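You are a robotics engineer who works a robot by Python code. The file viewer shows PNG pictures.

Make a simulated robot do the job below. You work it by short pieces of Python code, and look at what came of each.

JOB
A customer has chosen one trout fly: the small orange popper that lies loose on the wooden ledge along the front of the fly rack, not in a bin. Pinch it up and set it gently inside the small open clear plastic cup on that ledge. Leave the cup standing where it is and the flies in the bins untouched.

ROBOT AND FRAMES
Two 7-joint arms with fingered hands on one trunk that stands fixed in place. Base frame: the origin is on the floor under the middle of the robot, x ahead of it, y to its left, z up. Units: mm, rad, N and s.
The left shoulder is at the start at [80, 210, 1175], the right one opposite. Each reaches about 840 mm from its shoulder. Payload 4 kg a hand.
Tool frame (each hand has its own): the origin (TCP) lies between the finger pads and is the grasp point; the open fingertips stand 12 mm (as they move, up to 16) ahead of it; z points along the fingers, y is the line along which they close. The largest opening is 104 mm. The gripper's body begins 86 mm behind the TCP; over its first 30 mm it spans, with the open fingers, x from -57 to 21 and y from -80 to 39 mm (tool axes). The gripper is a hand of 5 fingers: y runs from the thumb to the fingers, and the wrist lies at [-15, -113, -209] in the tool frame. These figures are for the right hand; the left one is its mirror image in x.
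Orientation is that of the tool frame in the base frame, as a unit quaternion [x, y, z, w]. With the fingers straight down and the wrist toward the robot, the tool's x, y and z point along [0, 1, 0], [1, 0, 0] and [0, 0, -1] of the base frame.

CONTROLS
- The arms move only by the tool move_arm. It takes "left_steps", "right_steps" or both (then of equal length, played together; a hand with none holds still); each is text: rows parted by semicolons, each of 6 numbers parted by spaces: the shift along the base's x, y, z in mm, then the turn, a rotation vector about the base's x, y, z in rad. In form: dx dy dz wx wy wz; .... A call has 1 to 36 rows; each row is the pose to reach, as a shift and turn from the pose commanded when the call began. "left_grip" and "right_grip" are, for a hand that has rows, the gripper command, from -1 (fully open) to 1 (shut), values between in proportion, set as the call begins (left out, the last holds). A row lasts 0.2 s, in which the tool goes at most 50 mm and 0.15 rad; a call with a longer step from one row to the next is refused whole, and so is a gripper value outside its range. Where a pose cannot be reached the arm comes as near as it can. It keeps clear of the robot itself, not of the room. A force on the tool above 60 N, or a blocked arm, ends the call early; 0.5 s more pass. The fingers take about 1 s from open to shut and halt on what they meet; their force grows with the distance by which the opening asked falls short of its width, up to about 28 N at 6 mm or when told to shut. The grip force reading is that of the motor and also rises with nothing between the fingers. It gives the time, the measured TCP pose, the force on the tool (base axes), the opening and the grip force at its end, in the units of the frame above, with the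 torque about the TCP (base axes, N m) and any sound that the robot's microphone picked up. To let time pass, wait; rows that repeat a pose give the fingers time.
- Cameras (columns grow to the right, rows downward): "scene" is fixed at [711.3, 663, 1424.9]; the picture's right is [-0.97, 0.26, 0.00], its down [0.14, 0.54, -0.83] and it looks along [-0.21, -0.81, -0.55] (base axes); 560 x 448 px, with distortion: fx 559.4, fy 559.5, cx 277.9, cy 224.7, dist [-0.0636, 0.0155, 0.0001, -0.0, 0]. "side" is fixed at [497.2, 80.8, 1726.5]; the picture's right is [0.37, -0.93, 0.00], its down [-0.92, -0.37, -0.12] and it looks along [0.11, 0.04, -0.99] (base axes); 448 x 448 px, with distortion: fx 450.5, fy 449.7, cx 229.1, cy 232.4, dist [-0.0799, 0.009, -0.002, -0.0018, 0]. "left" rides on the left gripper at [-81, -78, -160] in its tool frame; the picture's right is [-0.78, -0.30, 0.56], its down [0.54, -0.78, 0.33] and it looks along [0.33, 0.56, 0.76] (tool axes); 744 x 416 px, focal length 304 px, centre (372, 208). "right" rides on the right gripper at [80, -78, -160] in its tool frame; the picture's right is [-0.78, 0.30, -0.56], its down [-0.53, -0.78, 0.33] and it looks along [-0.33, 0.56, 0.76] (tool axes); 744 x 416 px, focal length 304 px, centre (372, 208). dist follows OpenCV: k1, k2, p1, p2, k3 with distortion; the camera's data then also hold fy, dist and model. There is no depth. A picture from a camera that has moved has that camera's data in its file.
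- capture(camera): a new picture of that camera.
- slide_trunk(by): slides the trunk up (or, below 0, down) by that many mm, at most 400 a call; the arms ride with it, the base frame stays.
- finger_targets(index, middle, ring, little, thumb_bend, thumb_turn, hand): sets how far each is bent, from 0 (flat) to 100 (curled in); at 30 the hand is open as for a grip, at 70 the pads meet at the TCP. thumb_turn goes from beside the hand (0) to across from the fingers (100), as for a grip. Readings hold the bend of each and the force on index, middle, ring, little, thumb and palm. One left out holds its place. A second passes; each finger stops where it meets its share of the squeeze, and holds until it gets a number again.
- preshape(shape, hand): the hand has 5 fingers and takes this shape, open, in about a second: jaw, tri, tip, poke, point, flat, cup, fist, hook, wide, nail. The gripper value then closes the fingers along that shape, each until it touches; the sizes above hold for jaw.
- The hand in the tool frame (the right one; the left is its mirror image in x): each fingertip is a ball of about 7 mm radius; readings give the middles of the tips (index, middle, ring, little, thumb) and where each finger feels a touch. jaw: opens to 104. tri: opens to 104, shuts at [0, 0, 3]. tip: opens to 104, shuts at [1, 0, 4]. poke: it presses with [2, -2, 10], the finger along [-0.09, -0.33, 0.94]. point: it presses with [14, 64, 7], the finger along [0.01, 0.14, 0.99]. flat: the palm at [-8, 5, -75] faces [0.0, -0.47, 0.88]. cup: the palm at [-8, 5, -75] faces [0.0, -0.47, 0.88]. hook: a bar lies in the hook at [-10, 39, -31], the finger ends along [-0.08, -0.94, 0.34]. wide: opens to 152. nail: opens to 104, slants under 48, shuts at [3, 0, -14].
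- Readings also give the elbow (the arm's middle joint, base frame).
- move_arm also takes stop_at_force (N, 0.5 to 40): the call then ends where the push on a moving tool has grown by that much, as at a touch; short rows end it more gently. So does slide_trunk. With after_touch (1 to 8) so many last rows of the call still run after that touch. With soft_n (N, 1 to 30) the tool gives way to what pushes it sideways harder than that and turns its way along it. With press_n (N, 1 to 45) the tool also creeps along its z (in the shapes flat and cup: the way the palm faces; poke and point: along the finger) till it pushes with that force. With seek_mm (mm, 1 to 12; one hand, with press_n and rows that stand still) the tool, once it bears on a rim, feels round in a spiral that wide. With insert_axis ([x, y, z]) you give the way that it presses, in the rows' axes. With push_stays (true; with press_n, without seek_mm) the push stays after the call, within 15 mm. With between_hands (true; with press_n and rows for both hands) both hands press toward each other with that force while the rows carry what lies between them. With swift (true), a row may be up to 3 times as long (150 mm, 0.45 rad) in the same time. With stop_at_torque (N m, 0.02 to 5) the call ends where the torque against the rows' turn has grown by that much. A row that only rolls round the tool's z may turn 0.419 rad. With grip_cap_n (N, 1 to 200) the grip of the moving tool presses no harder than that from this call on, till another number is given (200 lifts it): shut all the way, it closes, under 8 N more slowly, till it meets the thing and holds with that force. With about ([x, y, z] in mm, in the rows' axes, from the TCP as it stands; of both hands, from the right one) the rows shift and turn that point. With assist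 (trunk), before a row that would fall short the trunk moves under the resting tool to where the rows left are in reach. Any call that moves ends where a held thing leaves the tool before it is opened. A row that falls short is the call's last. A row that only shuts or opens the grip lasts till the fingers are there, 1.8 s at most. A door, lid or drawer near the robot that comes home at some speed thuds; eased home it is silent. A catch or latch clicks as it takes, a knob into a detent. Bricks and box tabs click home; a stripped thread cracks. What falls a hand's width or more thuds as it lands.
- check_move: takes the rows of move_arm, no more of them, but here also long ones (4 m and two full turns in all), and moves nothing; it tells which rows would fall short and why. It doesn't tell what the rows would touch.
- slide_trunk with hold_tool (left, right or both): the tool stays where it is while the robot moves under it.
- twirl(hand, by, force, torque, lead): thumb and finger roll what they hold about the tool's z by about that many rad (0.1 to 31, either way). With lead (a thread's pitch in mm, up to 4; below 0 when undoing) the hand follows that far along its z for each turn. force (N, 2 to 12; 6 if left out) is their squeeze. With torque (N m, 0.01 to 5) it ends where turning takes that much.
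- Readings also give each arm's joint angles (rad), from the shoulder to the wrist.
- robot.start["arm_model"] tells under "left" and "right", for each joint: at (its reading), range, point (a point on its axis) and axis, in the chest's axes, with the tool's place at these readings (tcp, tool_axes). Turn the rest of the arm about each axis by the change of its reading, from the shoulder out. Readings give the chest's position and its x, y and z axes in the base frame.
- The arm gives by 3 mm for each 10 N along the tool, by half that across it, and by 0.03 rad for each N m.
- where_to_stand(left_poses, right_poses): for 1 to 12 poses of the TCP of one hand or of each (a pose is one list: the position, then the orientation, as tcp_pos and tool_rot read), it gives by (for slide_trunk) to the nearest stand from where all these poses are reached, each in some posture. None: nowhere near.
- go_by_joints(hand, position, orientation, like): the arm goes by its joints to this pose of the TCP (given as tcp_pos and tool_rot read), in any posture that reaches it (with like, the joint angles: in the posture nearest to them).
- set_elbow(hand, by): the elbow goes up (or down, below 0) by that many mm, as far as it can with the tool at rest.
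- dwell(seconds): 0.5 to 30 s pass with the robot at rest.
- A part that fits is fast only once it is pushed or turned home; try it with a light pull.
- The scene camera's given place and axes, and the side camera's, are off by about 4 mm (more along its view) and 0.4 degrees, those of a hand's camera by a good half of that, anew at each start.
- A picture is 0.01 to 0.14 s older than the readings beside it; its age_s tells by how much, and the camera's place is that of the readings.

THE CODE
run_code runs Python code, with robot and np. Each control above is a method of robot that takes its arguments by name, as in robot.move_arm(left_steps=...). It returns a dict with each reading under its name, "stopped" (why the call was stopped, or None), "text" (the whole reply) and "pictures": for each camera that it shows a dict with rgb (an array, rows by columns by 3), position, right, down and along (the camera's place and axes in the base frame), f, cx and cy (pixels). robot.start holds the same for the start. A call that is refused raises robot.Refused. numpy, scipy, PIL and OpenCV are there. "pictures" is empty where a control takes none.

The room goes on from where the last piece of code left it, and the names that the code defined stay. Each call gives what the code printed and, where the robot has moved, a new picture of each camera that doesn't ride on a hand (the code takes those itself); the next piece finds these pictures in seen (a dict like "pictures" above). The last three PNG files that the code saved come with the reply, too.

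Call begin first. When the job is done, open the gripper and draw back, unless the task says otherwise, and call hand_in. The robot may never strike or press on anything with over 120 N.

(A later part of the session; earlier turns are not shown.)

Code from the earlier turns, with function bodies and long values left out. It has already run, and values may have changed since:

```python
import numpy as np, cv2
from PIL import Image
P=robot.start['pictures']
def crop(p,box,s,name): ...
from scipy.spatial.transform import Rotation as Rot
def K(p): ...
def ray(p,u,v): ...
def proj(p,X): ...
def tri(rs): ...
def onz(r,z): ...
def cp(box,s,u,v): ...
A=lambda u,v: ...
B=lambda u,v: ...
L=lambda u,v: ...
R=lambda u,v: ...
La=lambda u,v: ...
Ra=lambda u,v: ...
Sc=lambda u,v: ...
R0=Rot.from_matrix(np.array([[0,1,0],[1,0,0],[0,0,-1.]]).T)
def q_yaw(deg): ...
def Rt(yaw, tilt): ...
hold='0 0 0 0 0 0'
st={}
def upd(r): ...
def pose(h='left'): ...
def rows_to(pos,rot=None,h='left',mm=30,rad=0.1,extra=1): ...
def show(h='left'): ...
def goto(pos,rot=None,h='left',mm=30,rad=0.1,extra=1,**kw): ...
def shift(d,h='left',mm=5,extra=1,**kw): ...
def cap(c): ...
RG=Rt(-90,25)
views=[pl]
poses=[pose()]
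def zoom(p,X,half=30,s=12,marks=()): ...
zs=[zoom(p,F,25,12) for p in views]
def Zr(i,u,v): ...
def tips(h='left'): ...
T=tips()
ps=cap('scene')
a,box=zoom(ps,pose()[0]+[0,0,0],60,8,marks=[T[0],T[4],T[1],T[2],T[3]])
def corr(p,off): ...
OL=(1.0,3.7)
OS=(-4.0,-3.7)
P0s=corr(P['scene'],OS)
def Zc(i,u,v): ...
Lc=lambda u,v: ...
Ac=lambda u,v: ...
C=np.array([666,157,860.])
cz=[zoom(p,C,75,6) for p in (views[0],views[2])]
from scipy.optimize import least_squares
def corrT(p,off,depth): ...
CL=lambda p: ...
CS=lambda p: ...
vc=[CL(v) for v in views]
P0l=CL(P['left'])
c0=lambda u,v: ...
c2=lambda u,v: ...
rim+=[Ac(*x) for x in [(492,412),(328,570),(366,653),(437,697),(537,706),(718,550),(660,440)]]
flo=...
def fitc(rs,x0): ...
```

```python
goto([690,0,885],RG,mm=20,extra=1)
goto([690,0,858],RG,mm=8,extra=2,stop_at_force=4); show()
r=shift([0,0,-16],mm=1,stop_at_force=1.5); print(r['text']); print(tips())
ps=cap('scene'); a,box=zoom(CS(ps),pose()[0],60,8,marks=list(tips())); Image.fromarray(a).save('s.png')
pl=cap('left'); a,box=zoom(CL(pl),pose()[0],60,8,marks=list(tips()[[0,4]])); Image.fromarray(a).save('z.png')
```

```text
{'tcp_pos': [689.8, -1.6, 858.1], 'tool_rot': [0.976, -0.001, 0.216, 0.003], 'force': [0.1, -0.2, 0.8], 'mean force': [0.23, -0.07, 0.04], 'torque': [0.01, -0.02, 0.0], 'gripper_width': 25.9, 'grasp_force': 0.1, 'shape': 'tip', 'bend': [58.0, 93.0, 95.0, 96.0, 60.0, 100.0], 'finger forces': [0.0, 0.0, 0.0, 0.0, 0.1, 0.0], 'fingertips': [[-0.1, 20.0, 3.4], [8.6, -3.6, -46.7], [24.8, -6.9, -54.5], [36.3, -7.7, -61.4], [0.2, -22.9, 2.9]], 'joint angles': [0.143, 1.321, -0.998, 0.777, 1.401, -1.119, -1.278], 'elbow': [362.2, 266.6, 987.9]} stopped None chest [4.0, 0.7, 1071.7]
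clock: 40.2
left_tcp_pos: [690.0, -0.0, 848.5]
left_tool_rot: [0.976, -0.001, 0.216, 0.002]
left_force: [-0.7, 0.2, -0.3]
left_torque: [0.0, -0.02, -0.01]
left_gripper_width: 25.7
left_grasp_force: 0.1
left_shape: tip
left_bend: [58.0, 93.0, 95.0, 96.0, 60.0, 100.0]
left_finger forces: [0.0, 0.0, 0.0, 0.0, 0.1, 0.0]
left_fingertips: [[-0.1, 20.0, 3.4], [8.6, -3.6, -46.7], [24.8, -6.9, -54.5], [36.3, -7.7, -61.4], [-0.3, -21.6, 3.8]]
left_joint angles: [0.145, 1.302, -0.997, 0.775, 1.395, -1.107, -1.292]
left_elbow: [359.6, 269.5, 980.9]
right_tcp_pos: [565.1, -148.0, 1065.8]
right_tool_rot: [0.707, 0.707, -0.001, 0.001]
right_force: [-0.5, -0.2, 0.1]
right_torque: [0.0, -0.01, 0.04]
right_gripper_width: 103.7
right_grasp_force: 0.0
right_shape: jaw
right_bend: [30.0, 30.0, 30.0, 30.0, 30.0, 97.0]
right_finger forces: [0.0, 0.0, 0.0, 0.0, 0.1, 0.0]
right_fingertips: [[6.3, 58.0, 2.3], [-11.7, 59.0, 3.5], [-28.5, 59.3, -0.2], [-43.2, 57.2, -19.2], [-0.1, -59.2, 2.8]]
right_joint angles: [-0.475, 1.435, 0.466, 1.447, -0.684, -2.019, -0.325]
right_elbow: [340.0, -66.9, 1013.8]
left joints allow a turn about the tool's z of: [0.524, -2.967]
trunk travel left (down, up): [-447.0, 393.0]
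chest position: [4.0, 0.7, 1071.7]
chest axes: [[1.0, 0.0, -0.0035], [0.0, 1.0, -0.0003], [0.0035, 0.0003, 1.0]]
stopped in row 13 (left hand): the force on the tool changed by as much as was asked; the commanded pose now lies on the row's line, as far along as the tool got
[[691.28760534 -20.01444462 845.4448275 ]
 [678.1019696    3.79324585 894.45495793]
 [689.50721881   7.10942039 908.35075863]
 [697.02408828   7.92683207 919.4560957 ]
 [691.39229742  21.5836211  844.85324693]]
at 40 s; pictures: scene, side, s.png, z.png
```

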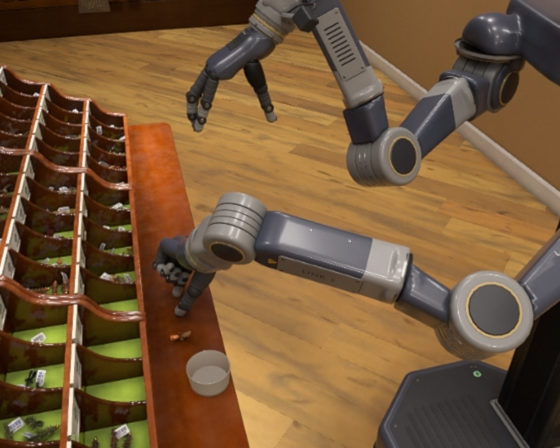

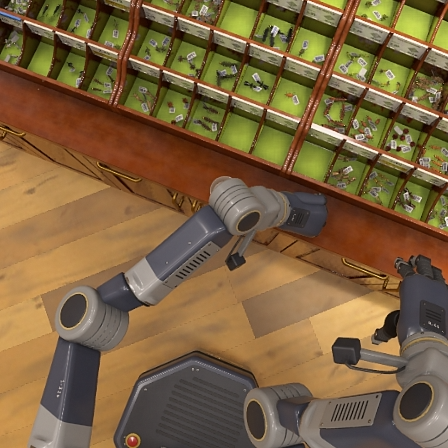

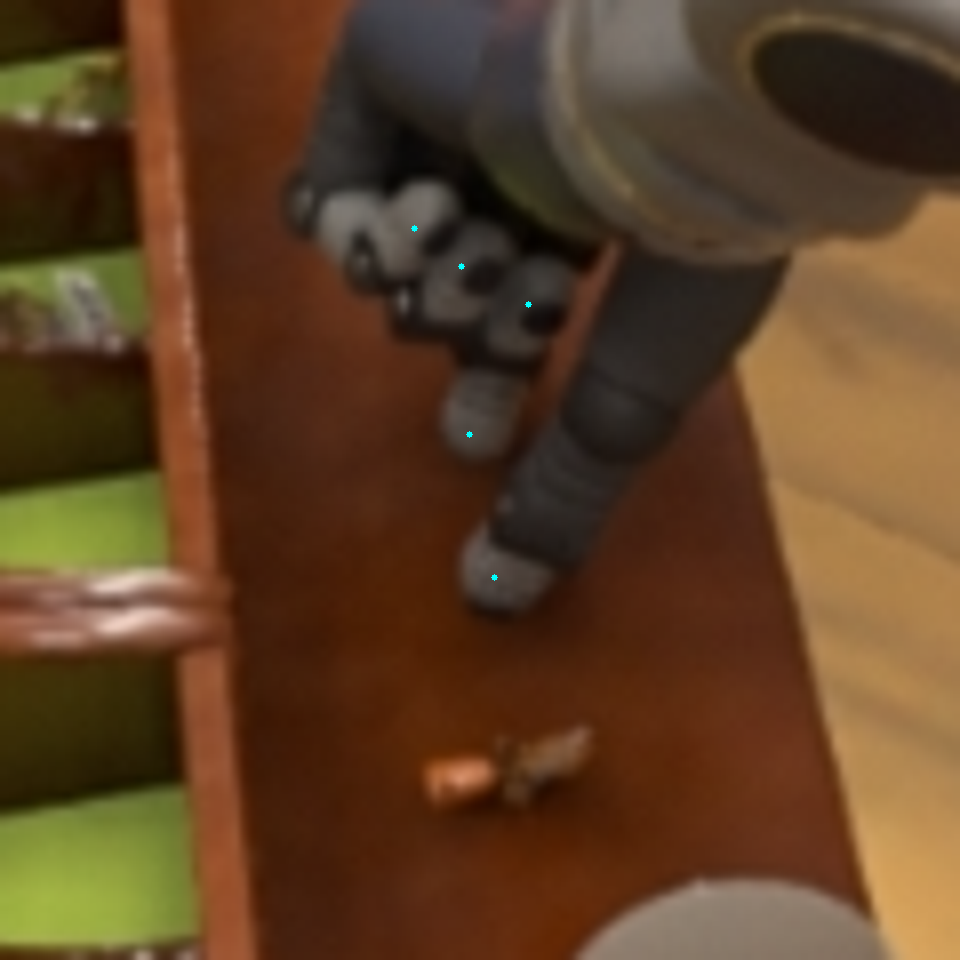

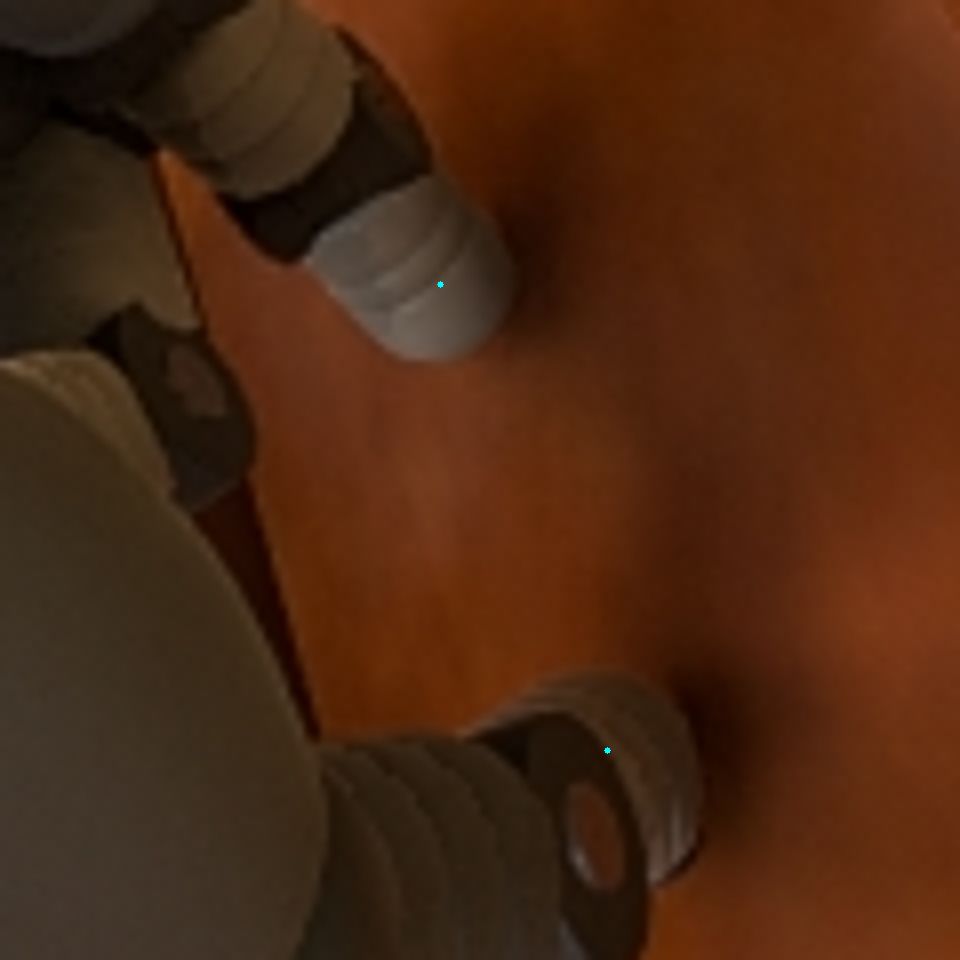

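```python
goto([680,0,890],RG,mm=10,extra=2,left_grip=0.8)
upd(robot.move_arm(left_steps=';'.join([hold]*3))); show()
pl=cap('left'); ps=cap('scene')
def tool2base(X): 
    p,r=pose(); return p+r.apply(X)
def grid(p,X,half,s,plane_x=0,rng=((-60,61,10),(-60,21,10))):
    a,box=zoom(p,X,half,s); a=a.copy()
    def px(M):
        m=proj(p,M); return np.stack([(m[:,0]-box[0]+.5)*s,(m[:,1]-box[1]+.5)*s],1).astype(int)
    for y in range(*rng[0]):
        q=px(tool2base([[plane_x,y,rng[1][0]],[plane_x,y,rng[1][1]-1]])); cv2.line(a,tuple(map(int,q[0])),tuple(map(int,q[1])),(0,255,0),1); cv2.putText(a,'y%d'%y,tuple(map(int,q[1])),0,0.5,(255,255,0),1)
    for z in range(*rng[1]):
        q=px(tool2base([[plane_x,rng[0][0],z],[plane_x,rng[0][1]-1,z]])); cv2.line(a,tuple(map(int,q[0])),tuple(map(int,q[1])),(0,255,0),1); cv2.putText(a,'z%d'%z,tuple(map(int,q[1])),0,0.5,(255,255,0),1)
    return a
a=grid(CL(pl),tool2base([0,0,-20]),100,6)
Image.fromarray((255*(a/255.)**0.6).astype(np.uint8)).save('z.png')
```

```text
{'tcp_pos': [678.1, -0.9, 889.4], 'tool_rot': [0.976, -0.001, 0.216, -0.002], 'force': [-0.9, 0.2, -0.1], 'mean force': [-0.07, -0.24, -0.23], 'torque': [0.0, 0.01, 0.0], 'gripper_width': 9.7, 'grasp_force': 0.0, 'shape': 'tip', 'bend': [65.0, 93.0, 95.0, 96.0, 66.0, 100.0], 'finger forces': [0.0, 0.1, 0.1, 0.0, 0.0, 0.0], 'fingertips': [[-0.8, 12.2, 4.3], [8.6, -3.6, -46.7], [24.8, -6.9, -54.5], [36.2, -7.8, -61.8], [0.7, -13.7, 3.7]], 'joint angles': [0.164, 1.356, -0.983, 0.852, 1.377, -1.176, -1.204], 'elbow': [363.4, 271.3, 996.0]} stopped None chest [4.0, 0.7, 1071.7]
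at 42 s; pictures: scene, side, z.png
```

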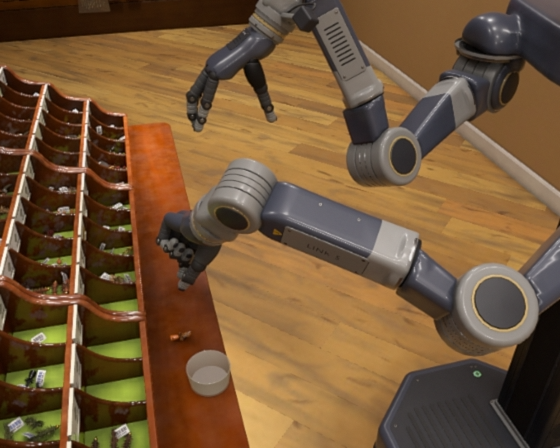

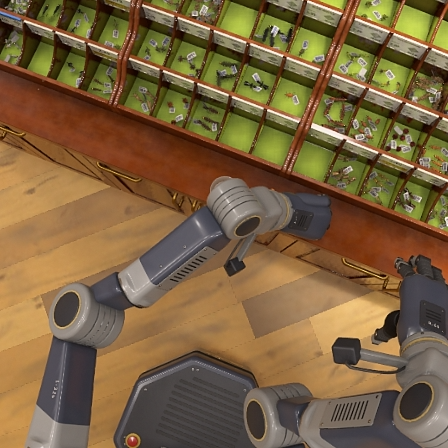

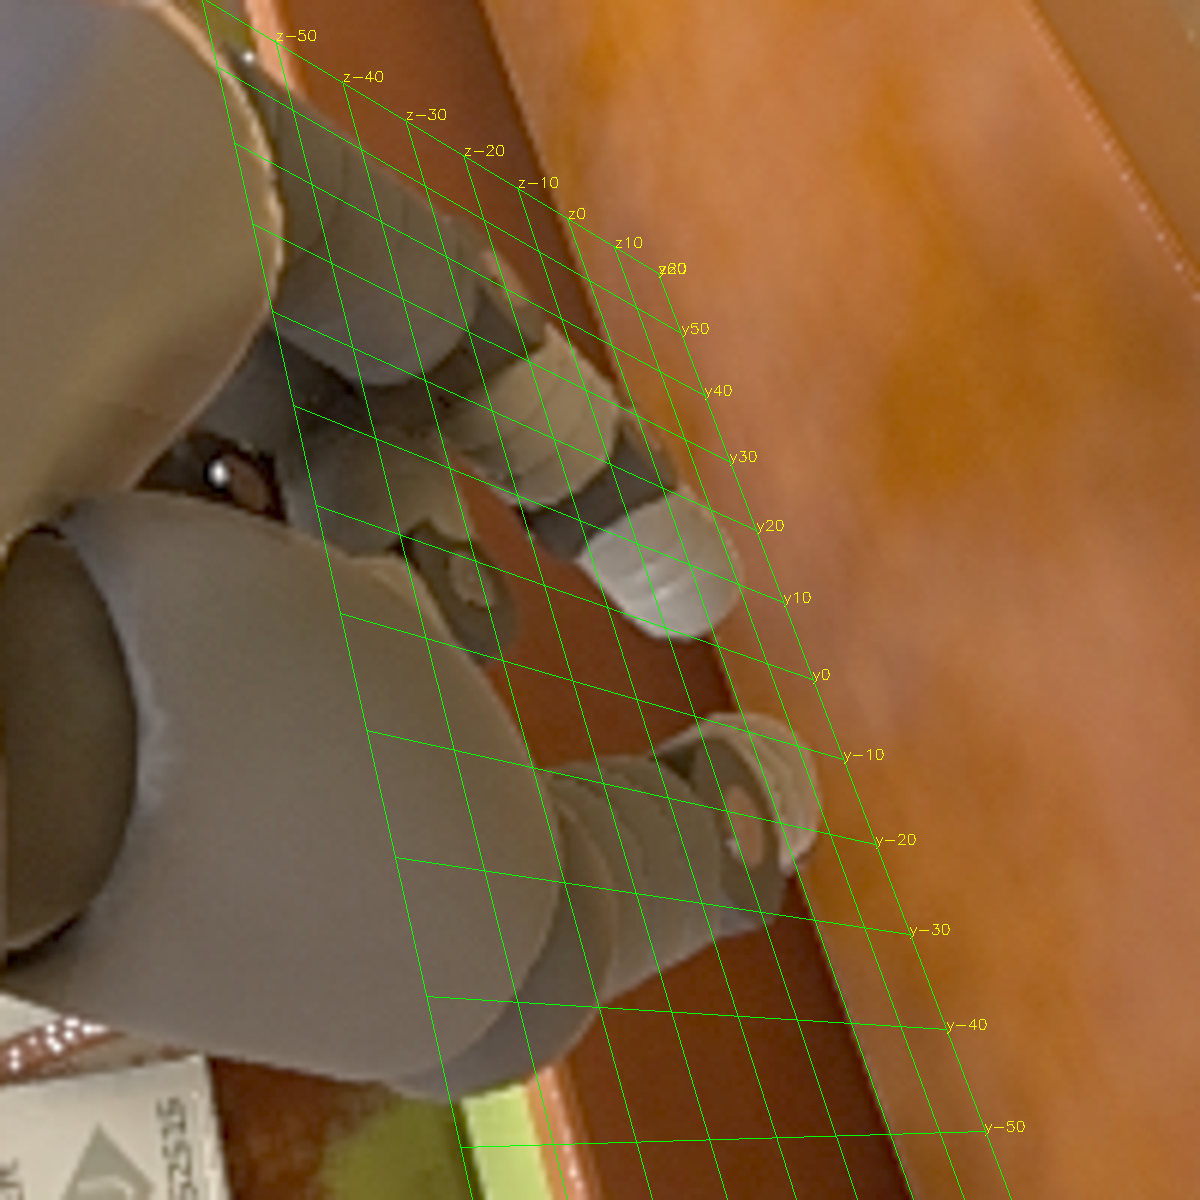

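```python
RR=Rot.from_euler('y',-55,degrees=True)*R0
print(RR.as_matrix().round(2))
tcpR=np.array([520,-30,935.])
camp=tcpR+RR.apply([80,-78,-160])
pc=dict(position=camp,right=RR.apply([-0.78,0.30,-0.56]),down=RR.apply([-0.53,-0.78,0.33]),along=RR.apply([-0.33,0.56,0.76]),f=304.5,cx=372,cy=208)
print(camp,proj(pc,[[667,157,866],[704,72,845],[667,120,900]]))
goto([670,110,915],RG,mm=20)
print(robot.check_move(right_steps=rows_to(tcpR,RR,'right'))['text'])
```

```text
[[ 0.    0.57  0.82]
 [ 1.    0.    0.  ]
 [ 0.    0.82 -0.57]]
[344.19671088  50.         962.87837036] [[108.77744624 169.6627716 ]
 [199.13099555 228.56265509]
 [173.30664736 162.14627148]]
every row is in reach
right fingertips at the last pose, as now bent (base frame): [[555.0, -24.0, 981.0], [557.0, -41.0, 981.0], [553.0, -58.0, 983.0], [537.0, -73.0, 993.0], [487.0, -30.0, 886.0]]
at 44 s; pictures: scene, side
```

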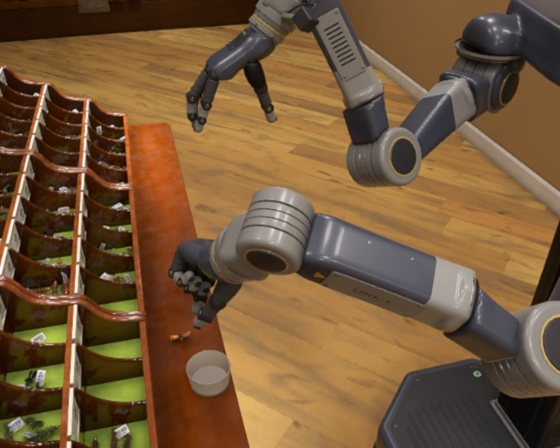

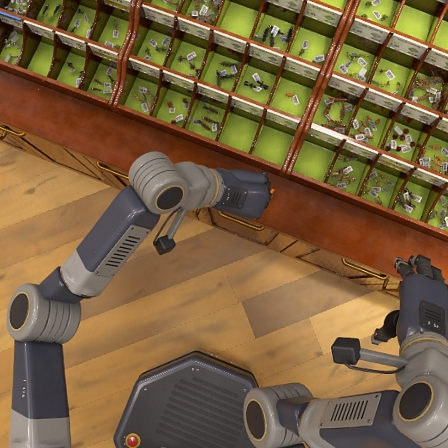

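```python
goto(tcpR,RR,'right',mm=25,extra=2); show('right'); show()
pr=cap('right')
Image.fromarray(pr['rgb']).resize((1488,832),Image.BICUBIC).save('right.png')
a=grid(pr,tool2base([0,0,-20]),80,7)
Image.fromarray((255*(a/255.)**0.6).astype(np.uint8)).save('z.png')
```

```text
{'tcp_pos': [519.3, -29.7, 935.1], 'tool_rot': [0.626, 0.629, 0.327, 0.325], 'force': [0.0, -0.3, 0.0], 'mean force': [0.08, 0.44, -0.16], 'torque': [-0.03, 0.01, 0.01], 'gripper_width': 103.8, 'grasp_force': 0.1, 'shape': 'jaw', 'bend': [30.0, 30.0, 30.0, 30.0, 30.0, 97.0], 'finger forces': [0.0, 0.0, 0.0, 0.1, 0.1, 0.0], 'fingertips': [[6.3, 58.0, 2.3], [-11.7, 59.0, 3.5], [-28.5, 59.3, -0.2], [-43.2, 57.2, -19.2], [-0.1, -59.2, 2.8]], 'joint angles': [-1.229, 0.182, 0.593, 2.04, -0.99, -0.782, 0.672], 'elbow': [81.4, -170.2, 772.4]} stopped None chest [2.0, -0.8, 1070.8]
{'tcp_pos': [668.6, 109.1, 914.8], 'tool_rot': [0.976, 0.001, 0.216, 0.003], 'force': [0.0, -0.4, -0.7], 'mean force': [-0.18, 0.08, 0.06], 'torque': [-0.01, 0.0, 0.02], 'gripper_width': 9.8, 'grasp_force': 0.1, 'shape': 'tip', 'bend': [65.0, 93.0, 95.0, 96.0, 66.0, 100.0], 'finger forces': [0.0, 0.0, 0.0, 0.0, 0.0, 0.1], 'fingertips': [[-0.8, 12.2, 4.3], [8.6, -3.6, -46.7], [24.8, -6.9, -54.5], [36.2, -7.8, -61.8], [0.7, -13.7, 3.7]], 'joint angles': [0.408, 1.356, -0.935, 0.962, 1.47, -1.321, -1.316], 'elbow': [342.6, 341.8, 995.4]} stopped None chest [2.0, -0.8, 1070.8]
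at 47 s; pictures: scene, side, right.png, z.png
```

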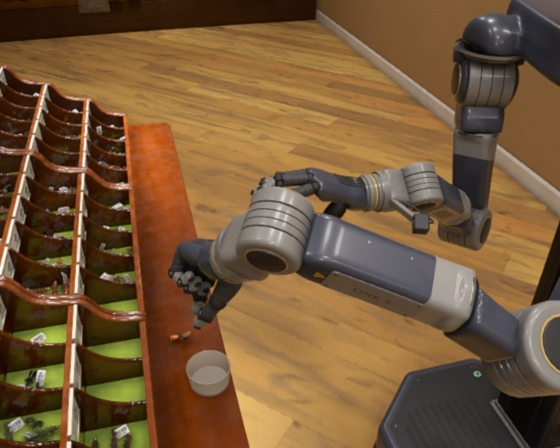

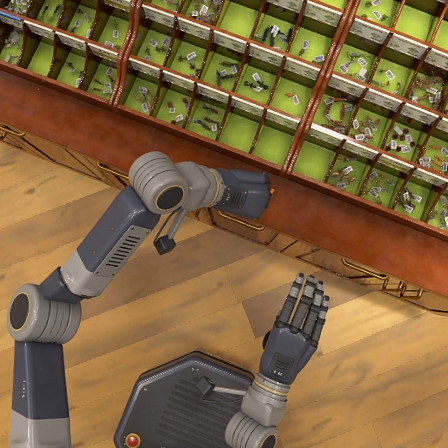

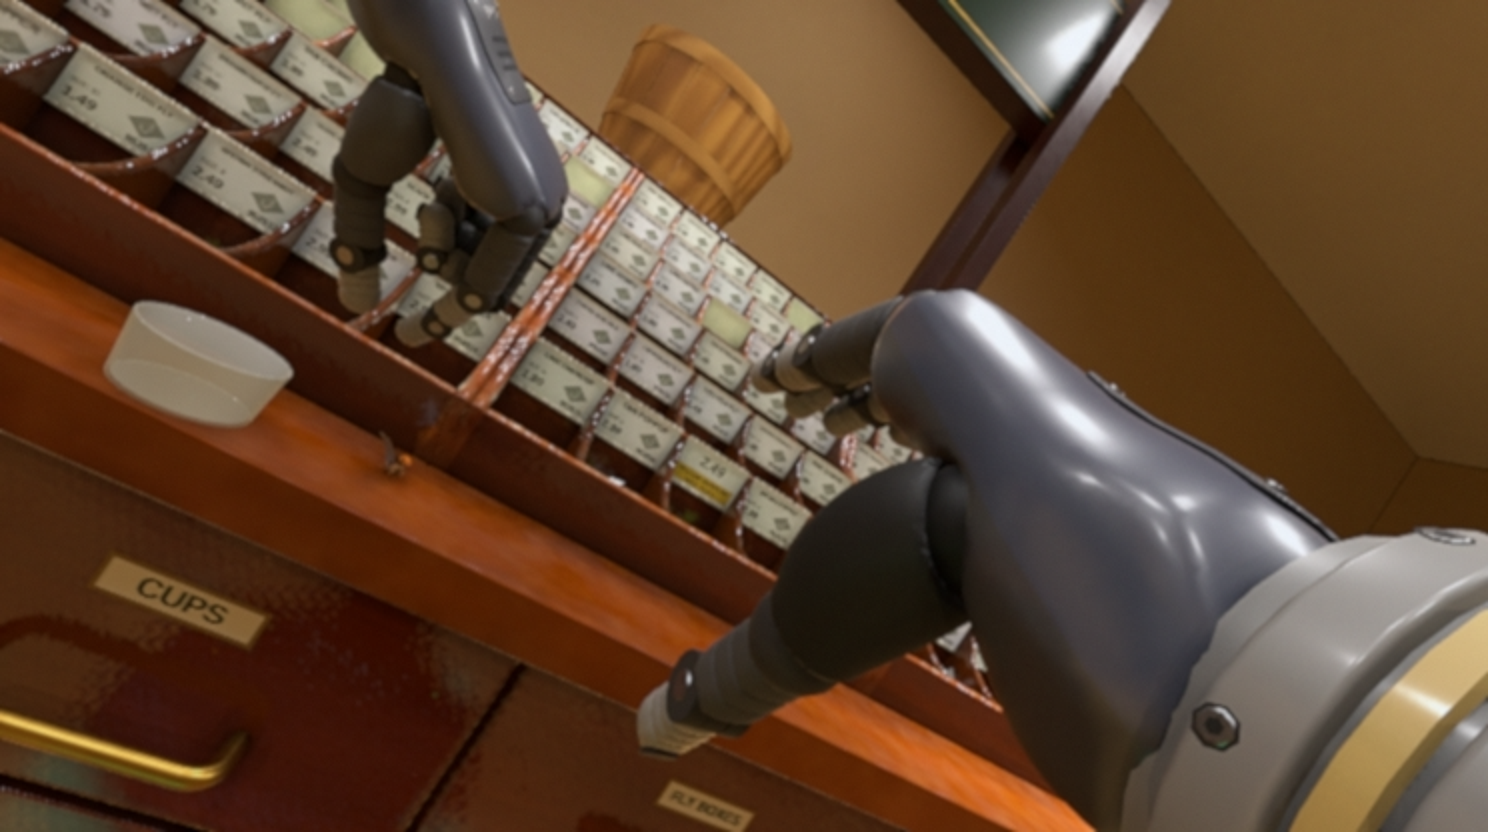

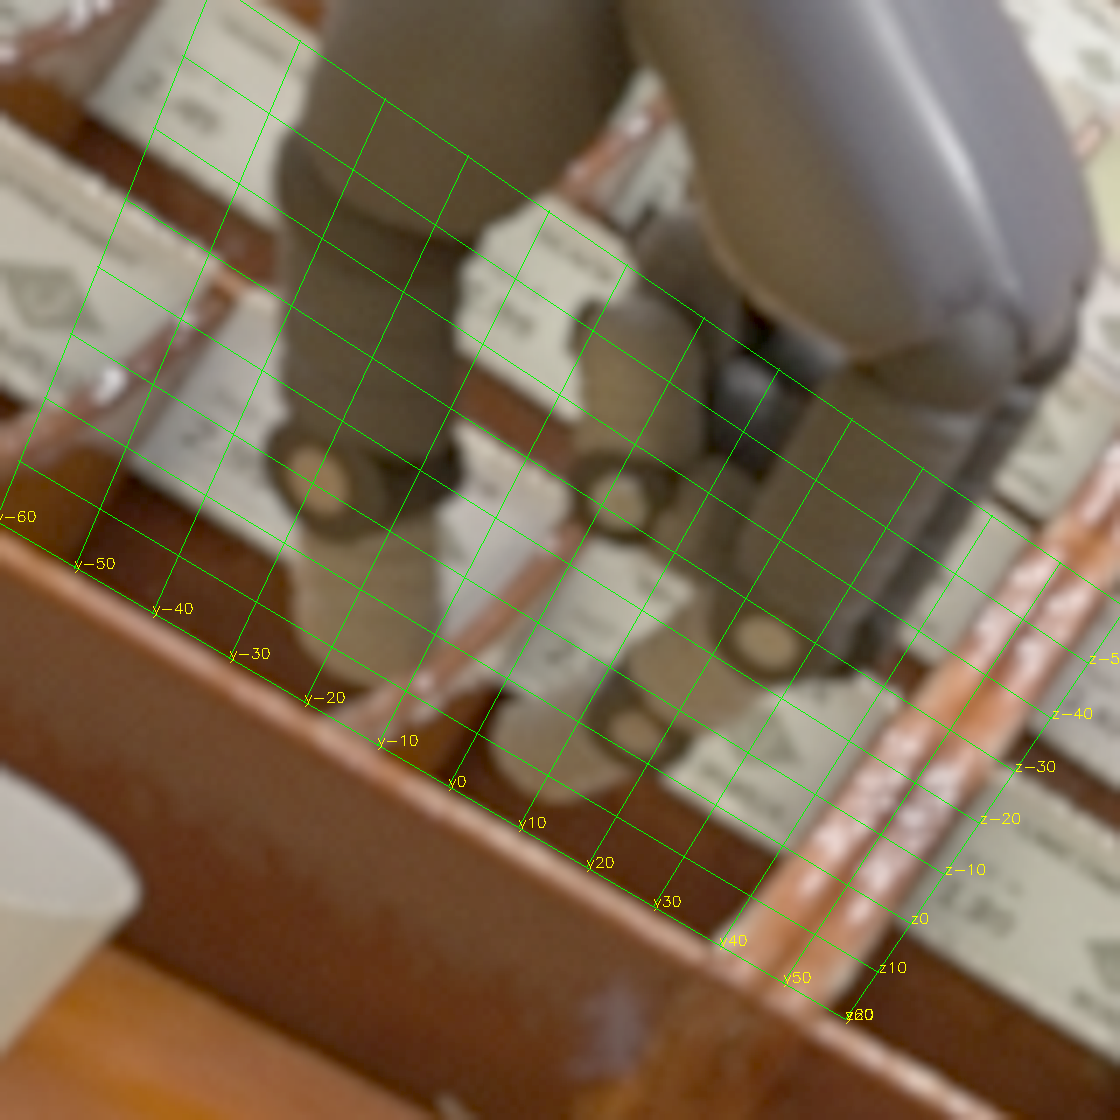

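```python
goto([700,71,885],RG,mm=15,extra=2,left_grip=0.58)
goto([703,71,866],RG,mm=5,extra=3,stop_at_force=3); show(); print(tips()[[0,4]])
FB=np.array([704.5,71.7,845.5])
def look(X,marks=(),half=(45,30,40),name='z.png',gam=0.7):
    ps=[CL(cap('left')),CS(cap('scene')),cap('right')]
    ims=[];
    for p,h in zip(ps,half):
        s=int(round(320/h)); a,box=zoom(p,X,h,s,marks); ims.append(cv2.resize(a,(640,640)))
    a=np.hstack(ims); Image.fromarray((255*(a/255.)**gam).astype(np.uint8)).save(name); return ps
ps=look(FB+[0,0,10],[FB]+list(tips()[[0,4]]),half=(40,32,40))
```

```text
{'tcp_pos': [704.3, 71.6, 865.2], 'tool_rot': [0.977, 0.003, 0.215, -0.001], 'force': [0.8, -0.3, -0.1], 'mean force': [0.19, -0.12, -0.01], 'torque': [-0.03, 0.0, 0.02], 'gripper_width': 19.4, 'grasp_force': 0.0, 'shape': 'tip', 'bend': [61.0, 93.0, 95.0, 96.0, 63.0, 100.0], 'finger forces': [0.1, 0.0, 0.0, 0.0, 0.0, 0.0], 'fingertips': [[0.5, 17.4, 3.6], [8.6, -3.6, -46.7], [24.8, -6.9, -54.5], [36.2, -7.8, -61.8], [-0.4, -17.7, 3.3]], 'joint angles': [0.241, 1.337, -0.935, 0.723, 1.435, -1.206, -1.421], 'elbow': [359.0, 291.4, 990.5]} stopped None chest [2.1, -1.0, 1070.8]
[[706.37441834  54.21473115 862.13092597]
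 [705.21096043  89.30817216 862.04868441]]
at 50 s; pictures: scene, side, z.png
```

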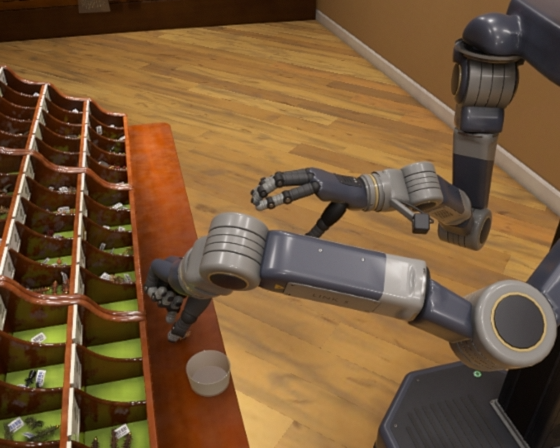

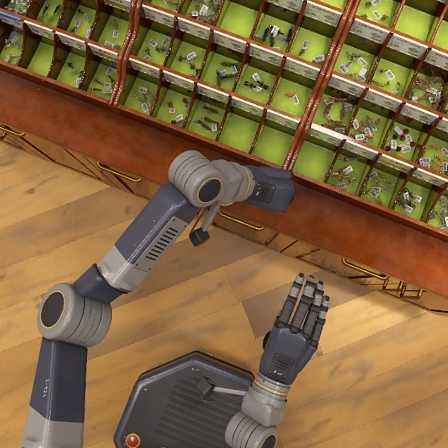

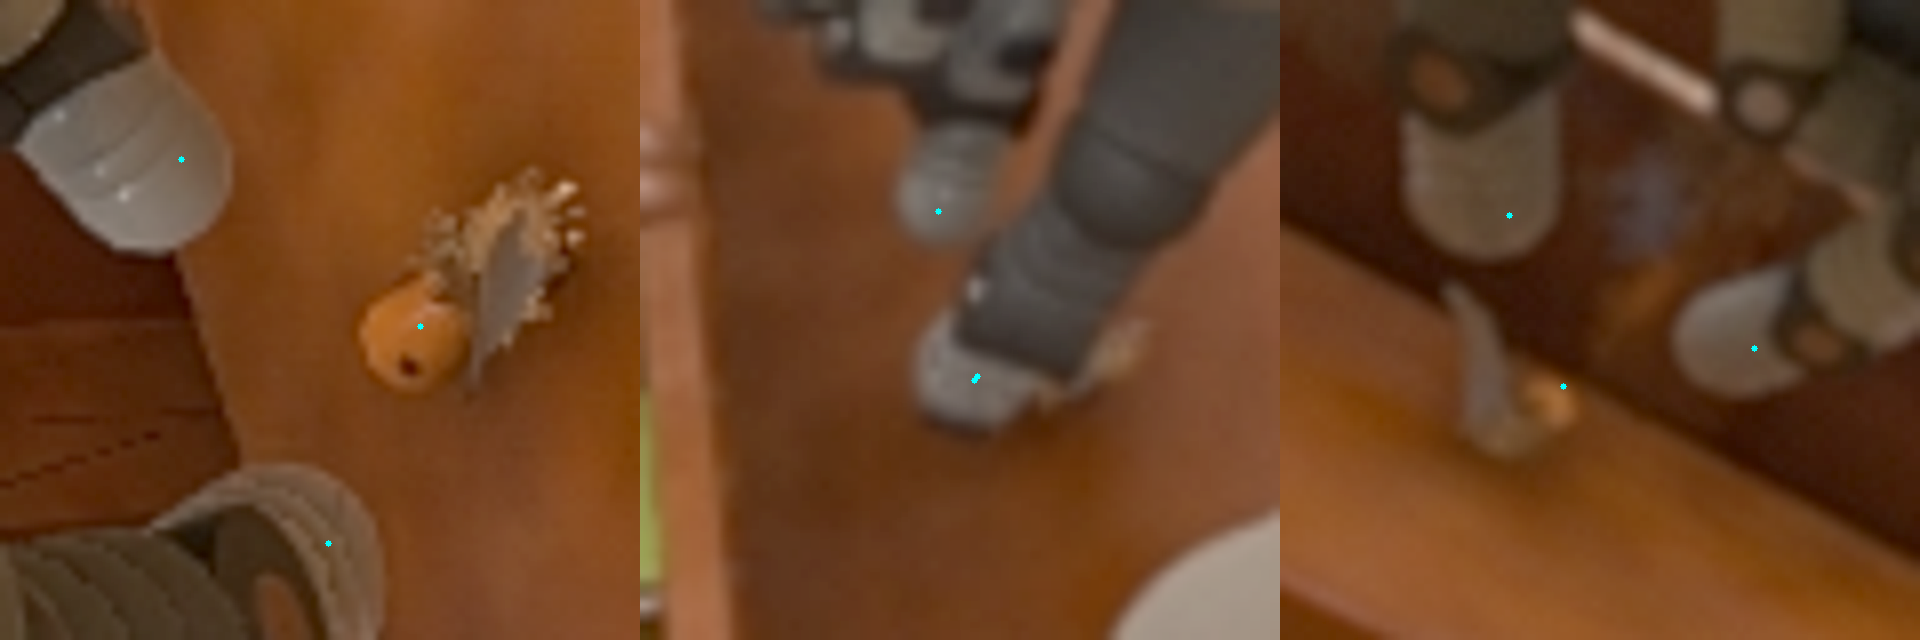

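```python
r=robot.capture(camera='left'); print(r['text'][:600]); 
p=r['pictures']['left']
P_,R_=pose(); print(R_.inv().apply(p['position']-P_), R_.inv().apply(p['along']))
for v,(pp,rr) in zip(views,poses): print(rr.inv().apply(v['position']-pp), rr.inv().apply(v['along']))
upd(robot.dwell(seconds=0.5)); show()
p=cap('left'); P_,R_=pose(); print(R_.inv().apply(p['position']-P_), R_.inv().apply(p['along']))
ps=look(FB+[0,0,10],[FB]+list(tips()[[0,4]]),half=(40,32,40))
```

```text
taken
[ -79.18589158  -78.55134717 -160.4085111 ] [0.33279447 0.55618584 0.76148345]
[ -80.14608914  -76.6394485  -160.41739098] [0.33316941 0.55710581 0.76065308]
[ -80.3048985   -79.1045938  -160.24667396] [0.33434394 0.55801972 0.75956659]
[ -81.58215433  -79.2052162  -159.60885258] [0.33470737 0.55532765 0.76127998]
{'tcp_pos': [704.4, 71.6, 865.3], 'tool_rot': [0.977, 0.003, 0.215, -0.001], 'force': [0.8, -1.0, 0.4], 'mean force': [0.09, 0.16, -0.33], 'torque': [0.0, 0.0, 0.05], 'gripper_width': 19.4, 'grasp_force': 0.1, 'shape': 'tip', 'bend': [61.0, 93.0, 95.0, 96.0, 63.0, 100.0], 'finger forces': [0.0, 0.0, 0.0, 0.0, 0.1, 0.0], 'fingertips': [[0.5, 17.4, 3.6], [8.6, -3.6, -46.7], [24.8, -6.9, -54.5], [36.2, -7.8, -61.8], [-0.4, -17.7, 3.3]], 'joint angles': [0.241, 1.337, -0.935, 0.723, 1.435, -1.206, -1.421], 'elbow': [359.0, 291.4, 990.5]} stopped None chest [2.1, -1.0, 1070.8]
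[ -79.31917415  -78.45191154 -160.36005172] [0.3327525  0.55618591 0.76157421]
at 50 s; pictures: scene, side, z.png
```

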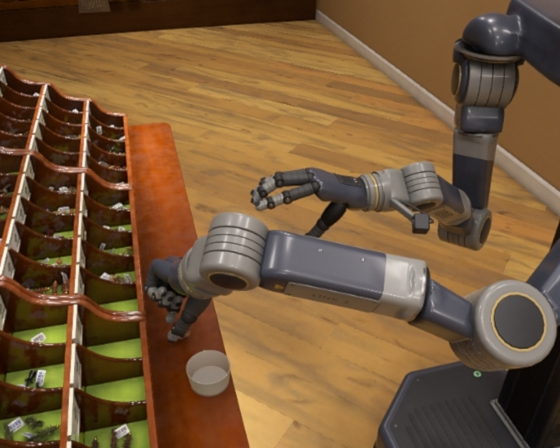

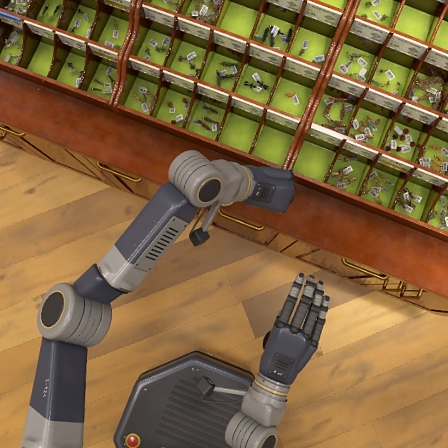

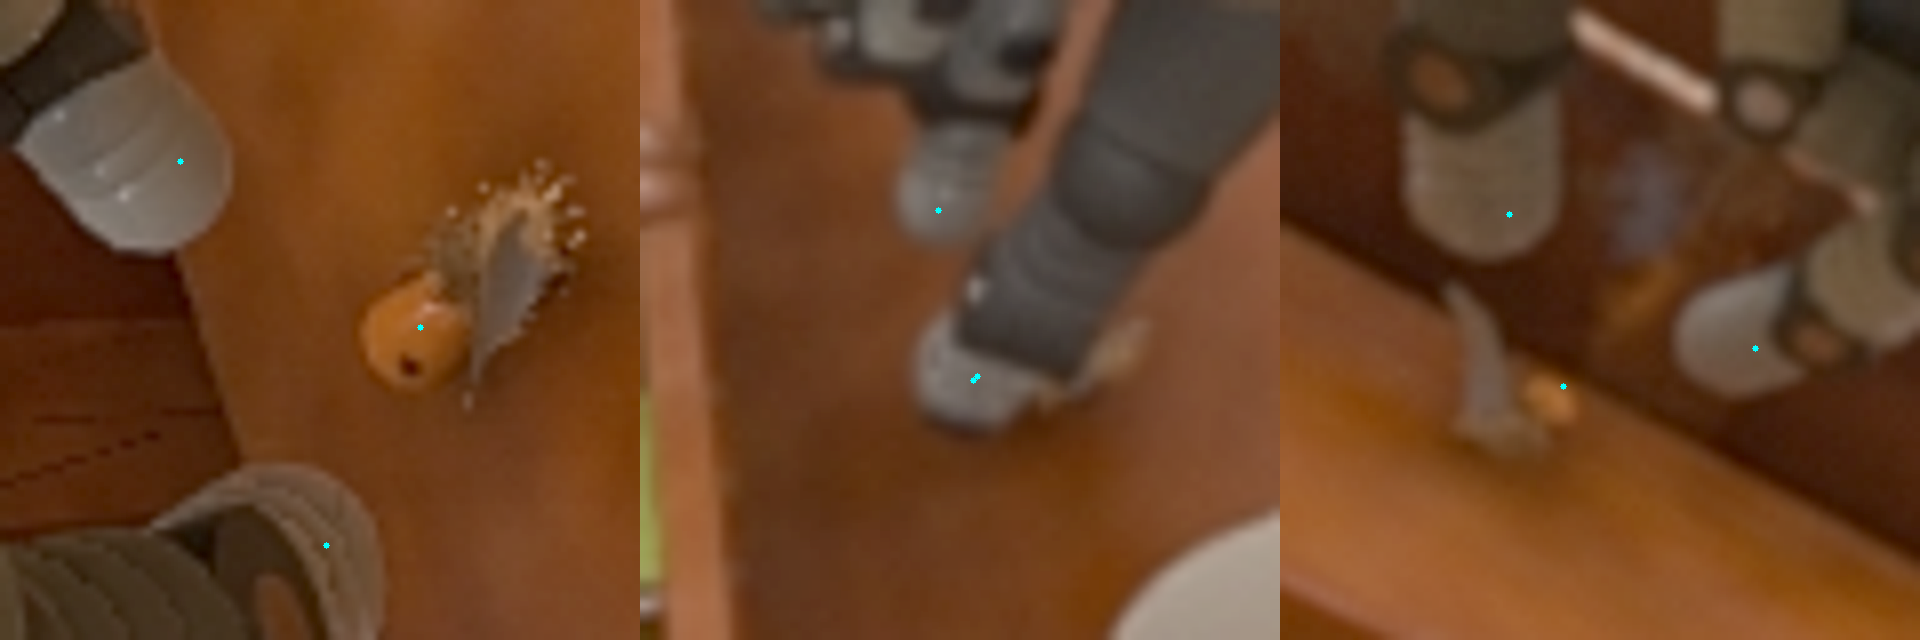

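```python
def look(X,marks=(),half=(40,32,40),name='z.png',gam=0.7):
    global LK
    ps=[CL(cap('left')),CS(cap('scene')),cap('right')]
    ims=[];LK=[]
    for p,h in zip(ps,half):
        s=int(round(320/h)); a,box=zoom(p,X,h,s,marks); ims.append(cv2.resize(a,(640,640))); LK.append((p,box,320/h))
    a=np.hstack(ims); Image.fromarray((255*(a/255.)**gam).astype(np.uint8)).save(name); return ps
def lr(u,v):
    i=int(u//640); p,box,s=LK[i]; return ray(p,*cp(box,s,u-640*i,v))
LK=[]
for p,h in zip(ps,(40,32,40)):
    a,box=zoom(p,FB+[0,0,10],h,8); LK.append((p,box,320/h))
I=tri([lr(152,170),lr(945,197),lr(1735,335)]); Tm=tri([lr(298,550),lr(968,372),lr(1482,185)]); Bd=tri([lr(413,333),Ac(220,292),lr(1549,402)])
print(I,Tm,Bd); print('body - mid',Bd[0]-(I[0]+Tm[0])/2)
```

```text
(array([705.18176976,  56.07054344, 864.83995497]), [1.35, 1.04, 2.29]) (array([704.90091753,  91.61206655, 865.06318835]), [1.93, 1.13, 2.58]) (array([704.35635927,  71.86968628, 844.09022127]), [1.87, 0.84, 1.28])
body - mid [ -0.68498437  -1.97161872 -20.86135039]
at 50 s; pictures: none, as the robot has not moved
```

```python
def rel(rows,h='left',**kw):
    return upd(robot.move_arm(**{h+'_steps':';'.join(' '.join('%.4f'%x for x in (list(r)+[0,0,0])[:6]) for r in rows)},**kw))
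rel([[-0.5,-1.5,-3],[-0.5,-1.5,-7],[-0.5,-1.5,-11],[-0.5,-1.5,-11]],stop_at_force=3); print(pose()[0],st['stopped'])
rel([[0,0,-0.7*(i+1)] for i in range(13)],stop_at_force=1.5); show()
ps=look(FB+[0,0,5],[],half=(40,32,40))
```

```text
[703.1  70.5 855.7] None
{'tcp_pos': [704.6, 71.6, 847.6], 'tool_rot': [0.977, 0.003, 0.215, -0.001], 'force': [-0.1, 0.1, 0.8], 'mean force': [0.09, 0.16, -0.33], 'torque': [0.02, 0.02, 0.03], 'gripper_width': 20.9, 'grasp_force': 0.1, 'shape': 'tip', 'bend': [61.0, 93.0, 95.0, 96.0, 62.0, 100.0], 'finger forces': [0.0, 0.0, 0.1, 0.1, 0.0, 0.1], 'fingertips': [[-0.5, 18.1, 3.5], [8.6, -3.6, -46.7], [24.8, -6.9, -54.5], [36.2, -7.8, -61.8], [-0.4, -17.7, 3.3]], 'joint angles': [0.237, 1.304, -0.934, 0.716, 1.422, -1.183, -1.442], 'elbow': [353.8, 295.5, 980.4]} stopped stopped in row 12 (left hand): the force on the tool changed by as much as was asked; the commanded pose now lies on the row's line, as far along as the tool got chest [2.1, -1.0, 1070.8]
at 54 s; pictures: scene, side, z.png
```

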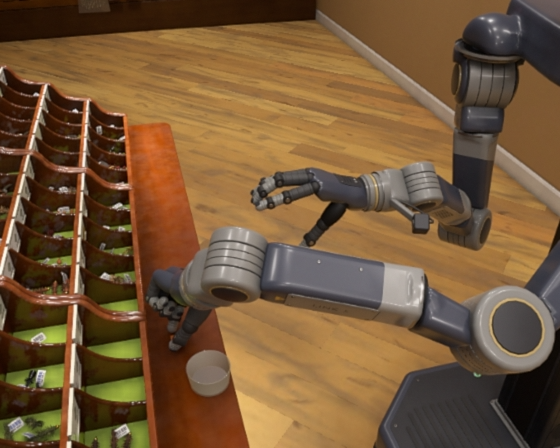

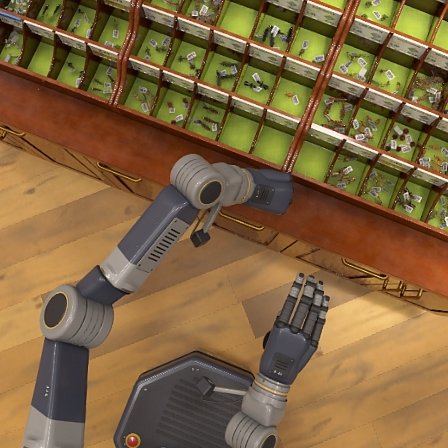

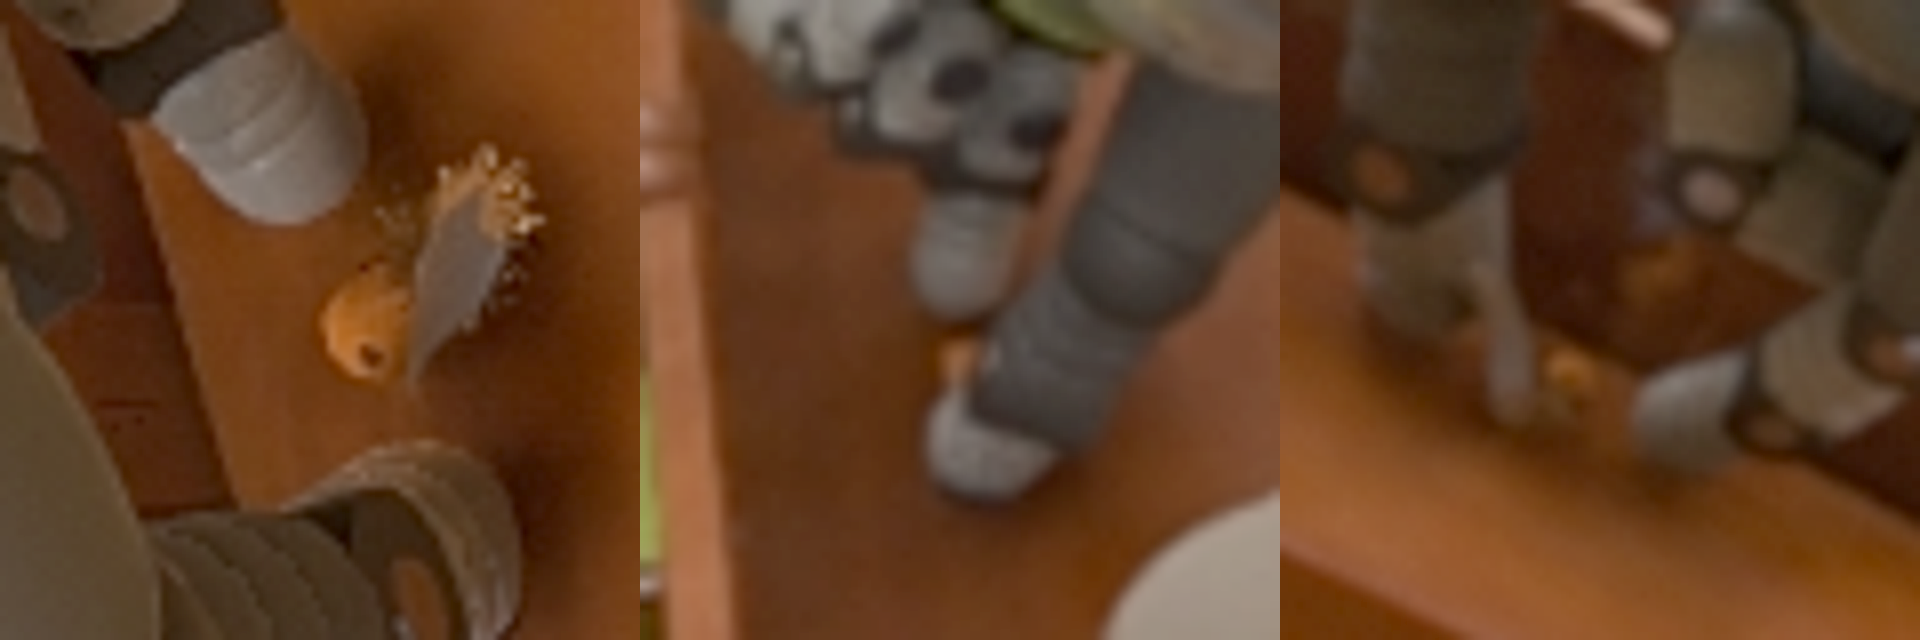

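```python
I=tri([lr(287,147),lr(960,272),lr(1693,413)]); Tm=tri([lr(432,530),lr(980,447),lr(1432,268)]); Bd=tri([lr(372,325),Ac(220,292),lr(1570,378)])
print(I,Tm,Bd); print('body - mid',Bd[0]-(I[0]+Tm[0])/2)
r=robot.dwell(seconds=1); print(r['left_mean force'],r['left_finger forces'])
```

```text
(array([704.83010561,  55.79383996, 847.14145628]), [1.42, 0.12, 1.43]) (array([704.95281896,  91.40072345, 847.11793131]), [2.52, 1.1, 2.55]) (array([704.14088666,  71.85411883, 844.09861014]), [2.03, 0.65, 1.56])
body - mid [-0.75057562 -1.74316288 -3.03108365]
[-0.02, -0.07, 0.22] [0.0, 0.1, 0.1, 0.1, 0.1, 0.0]
at 55 s; pictures: scene, side
```

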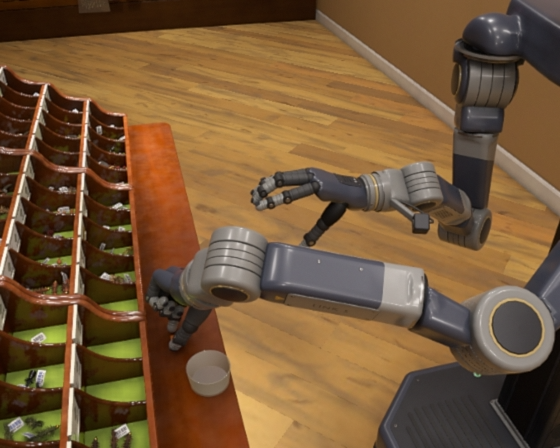

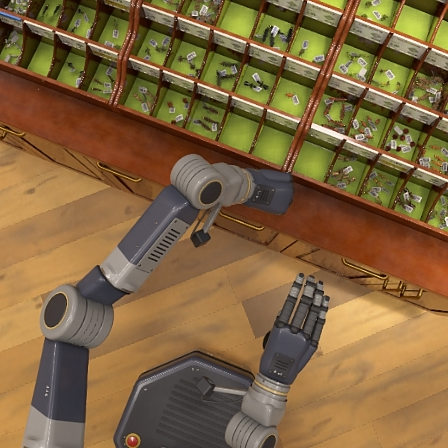

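```python
rel([[-0.5,-1.6,0.2]]*3)
r=rel([[0,0,0]]*8,left_grip=1,grip_cap_n=3); print(r['text'])
ps=look(FB+[0,0,5],[],half=(40,32,40))
```

```text
clock: 58.6
left_tcp_pos: [703.8, 69.3, 849.6]
left_tool_rot: [0.977, 0.003, 0.215, -0.001]
left_force: [0.4, 0.1, 3.2]
left_mean force: [0.29, 0.15, 1.83]
left_torque: [0.02, 0.01, 0.04]
left_gripper_width: 0.1
left_grasp_force: 2.9
left_shape: tip
left_bend: [67.0, 96.0, 98.0, 99.0, 70.0, 100.0]
left_finger forces: [3.7, 0.0, 0.1, 0.1, 4.3, 0.0]
left_fingertips: [[-2.5, 7.8, 5.1], [8.8, -3.5, -51.9], [24.7, -5.9, -61.0], [37.2, -7.0, -66.2], [0.5, -8.5, 3.1]]
left_touch: [[-2.9, 2.7, 6.2], -, -, -, [-2.1, -4.0, 5.8]]
left_joint angles: [0.237, 1.304, -0.934, 0.723, 1.421, -1.182, -1.435]
left_elbow: [354.2, 293.4, 979.8]
right_tcp_pos: [519.1, -30.0, 935.3]
right_tool_rot: [0.626, 0.629, 0.328, 0.324]
right_force: [-0.8, 0.3, -0.3]
right_mean force: [0.02, 0.1, 0.11]
right_torque: [0.05, 0.02, 0.0]
right_gripper_width: 103.8
right_grasp_force: 0.0
right_shape: jaw
right_bend: [30.0, 30.0, 30.0, 30.0, 30.0, 97.0]
right_finger forces: [0.0, 0.0, 0.1, 0.1, 0.0, 0.1]
right_fingertips: [[6.3, 58.0, 2.3], [-11.7, 59.0, 3.5], [-28.5, 59.3, -0.2], [-43.2, 57.2, -19.2], [-0.1, -59.2, 2.8]]
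right_joint angles: [-1.229, 0.183, 0.593, 2.04, -0.988, -0.784, 0.67]
right_elbow: [81.4, -170.2, 772.4]
left joints allow a turn about the tool's z of: [0.524, -1.92]
trunk travel left (down, up): [-446.0, 394.0]
chest position: [1.7, -1.0, 1070.8]
chest axes: [[1.0, 0.0, -0.0024], [0.0, 1.0, -0.0004], [0.0024, 0.0004, 1.0]]
at 59 s; pictures: scene, side, z.png
```

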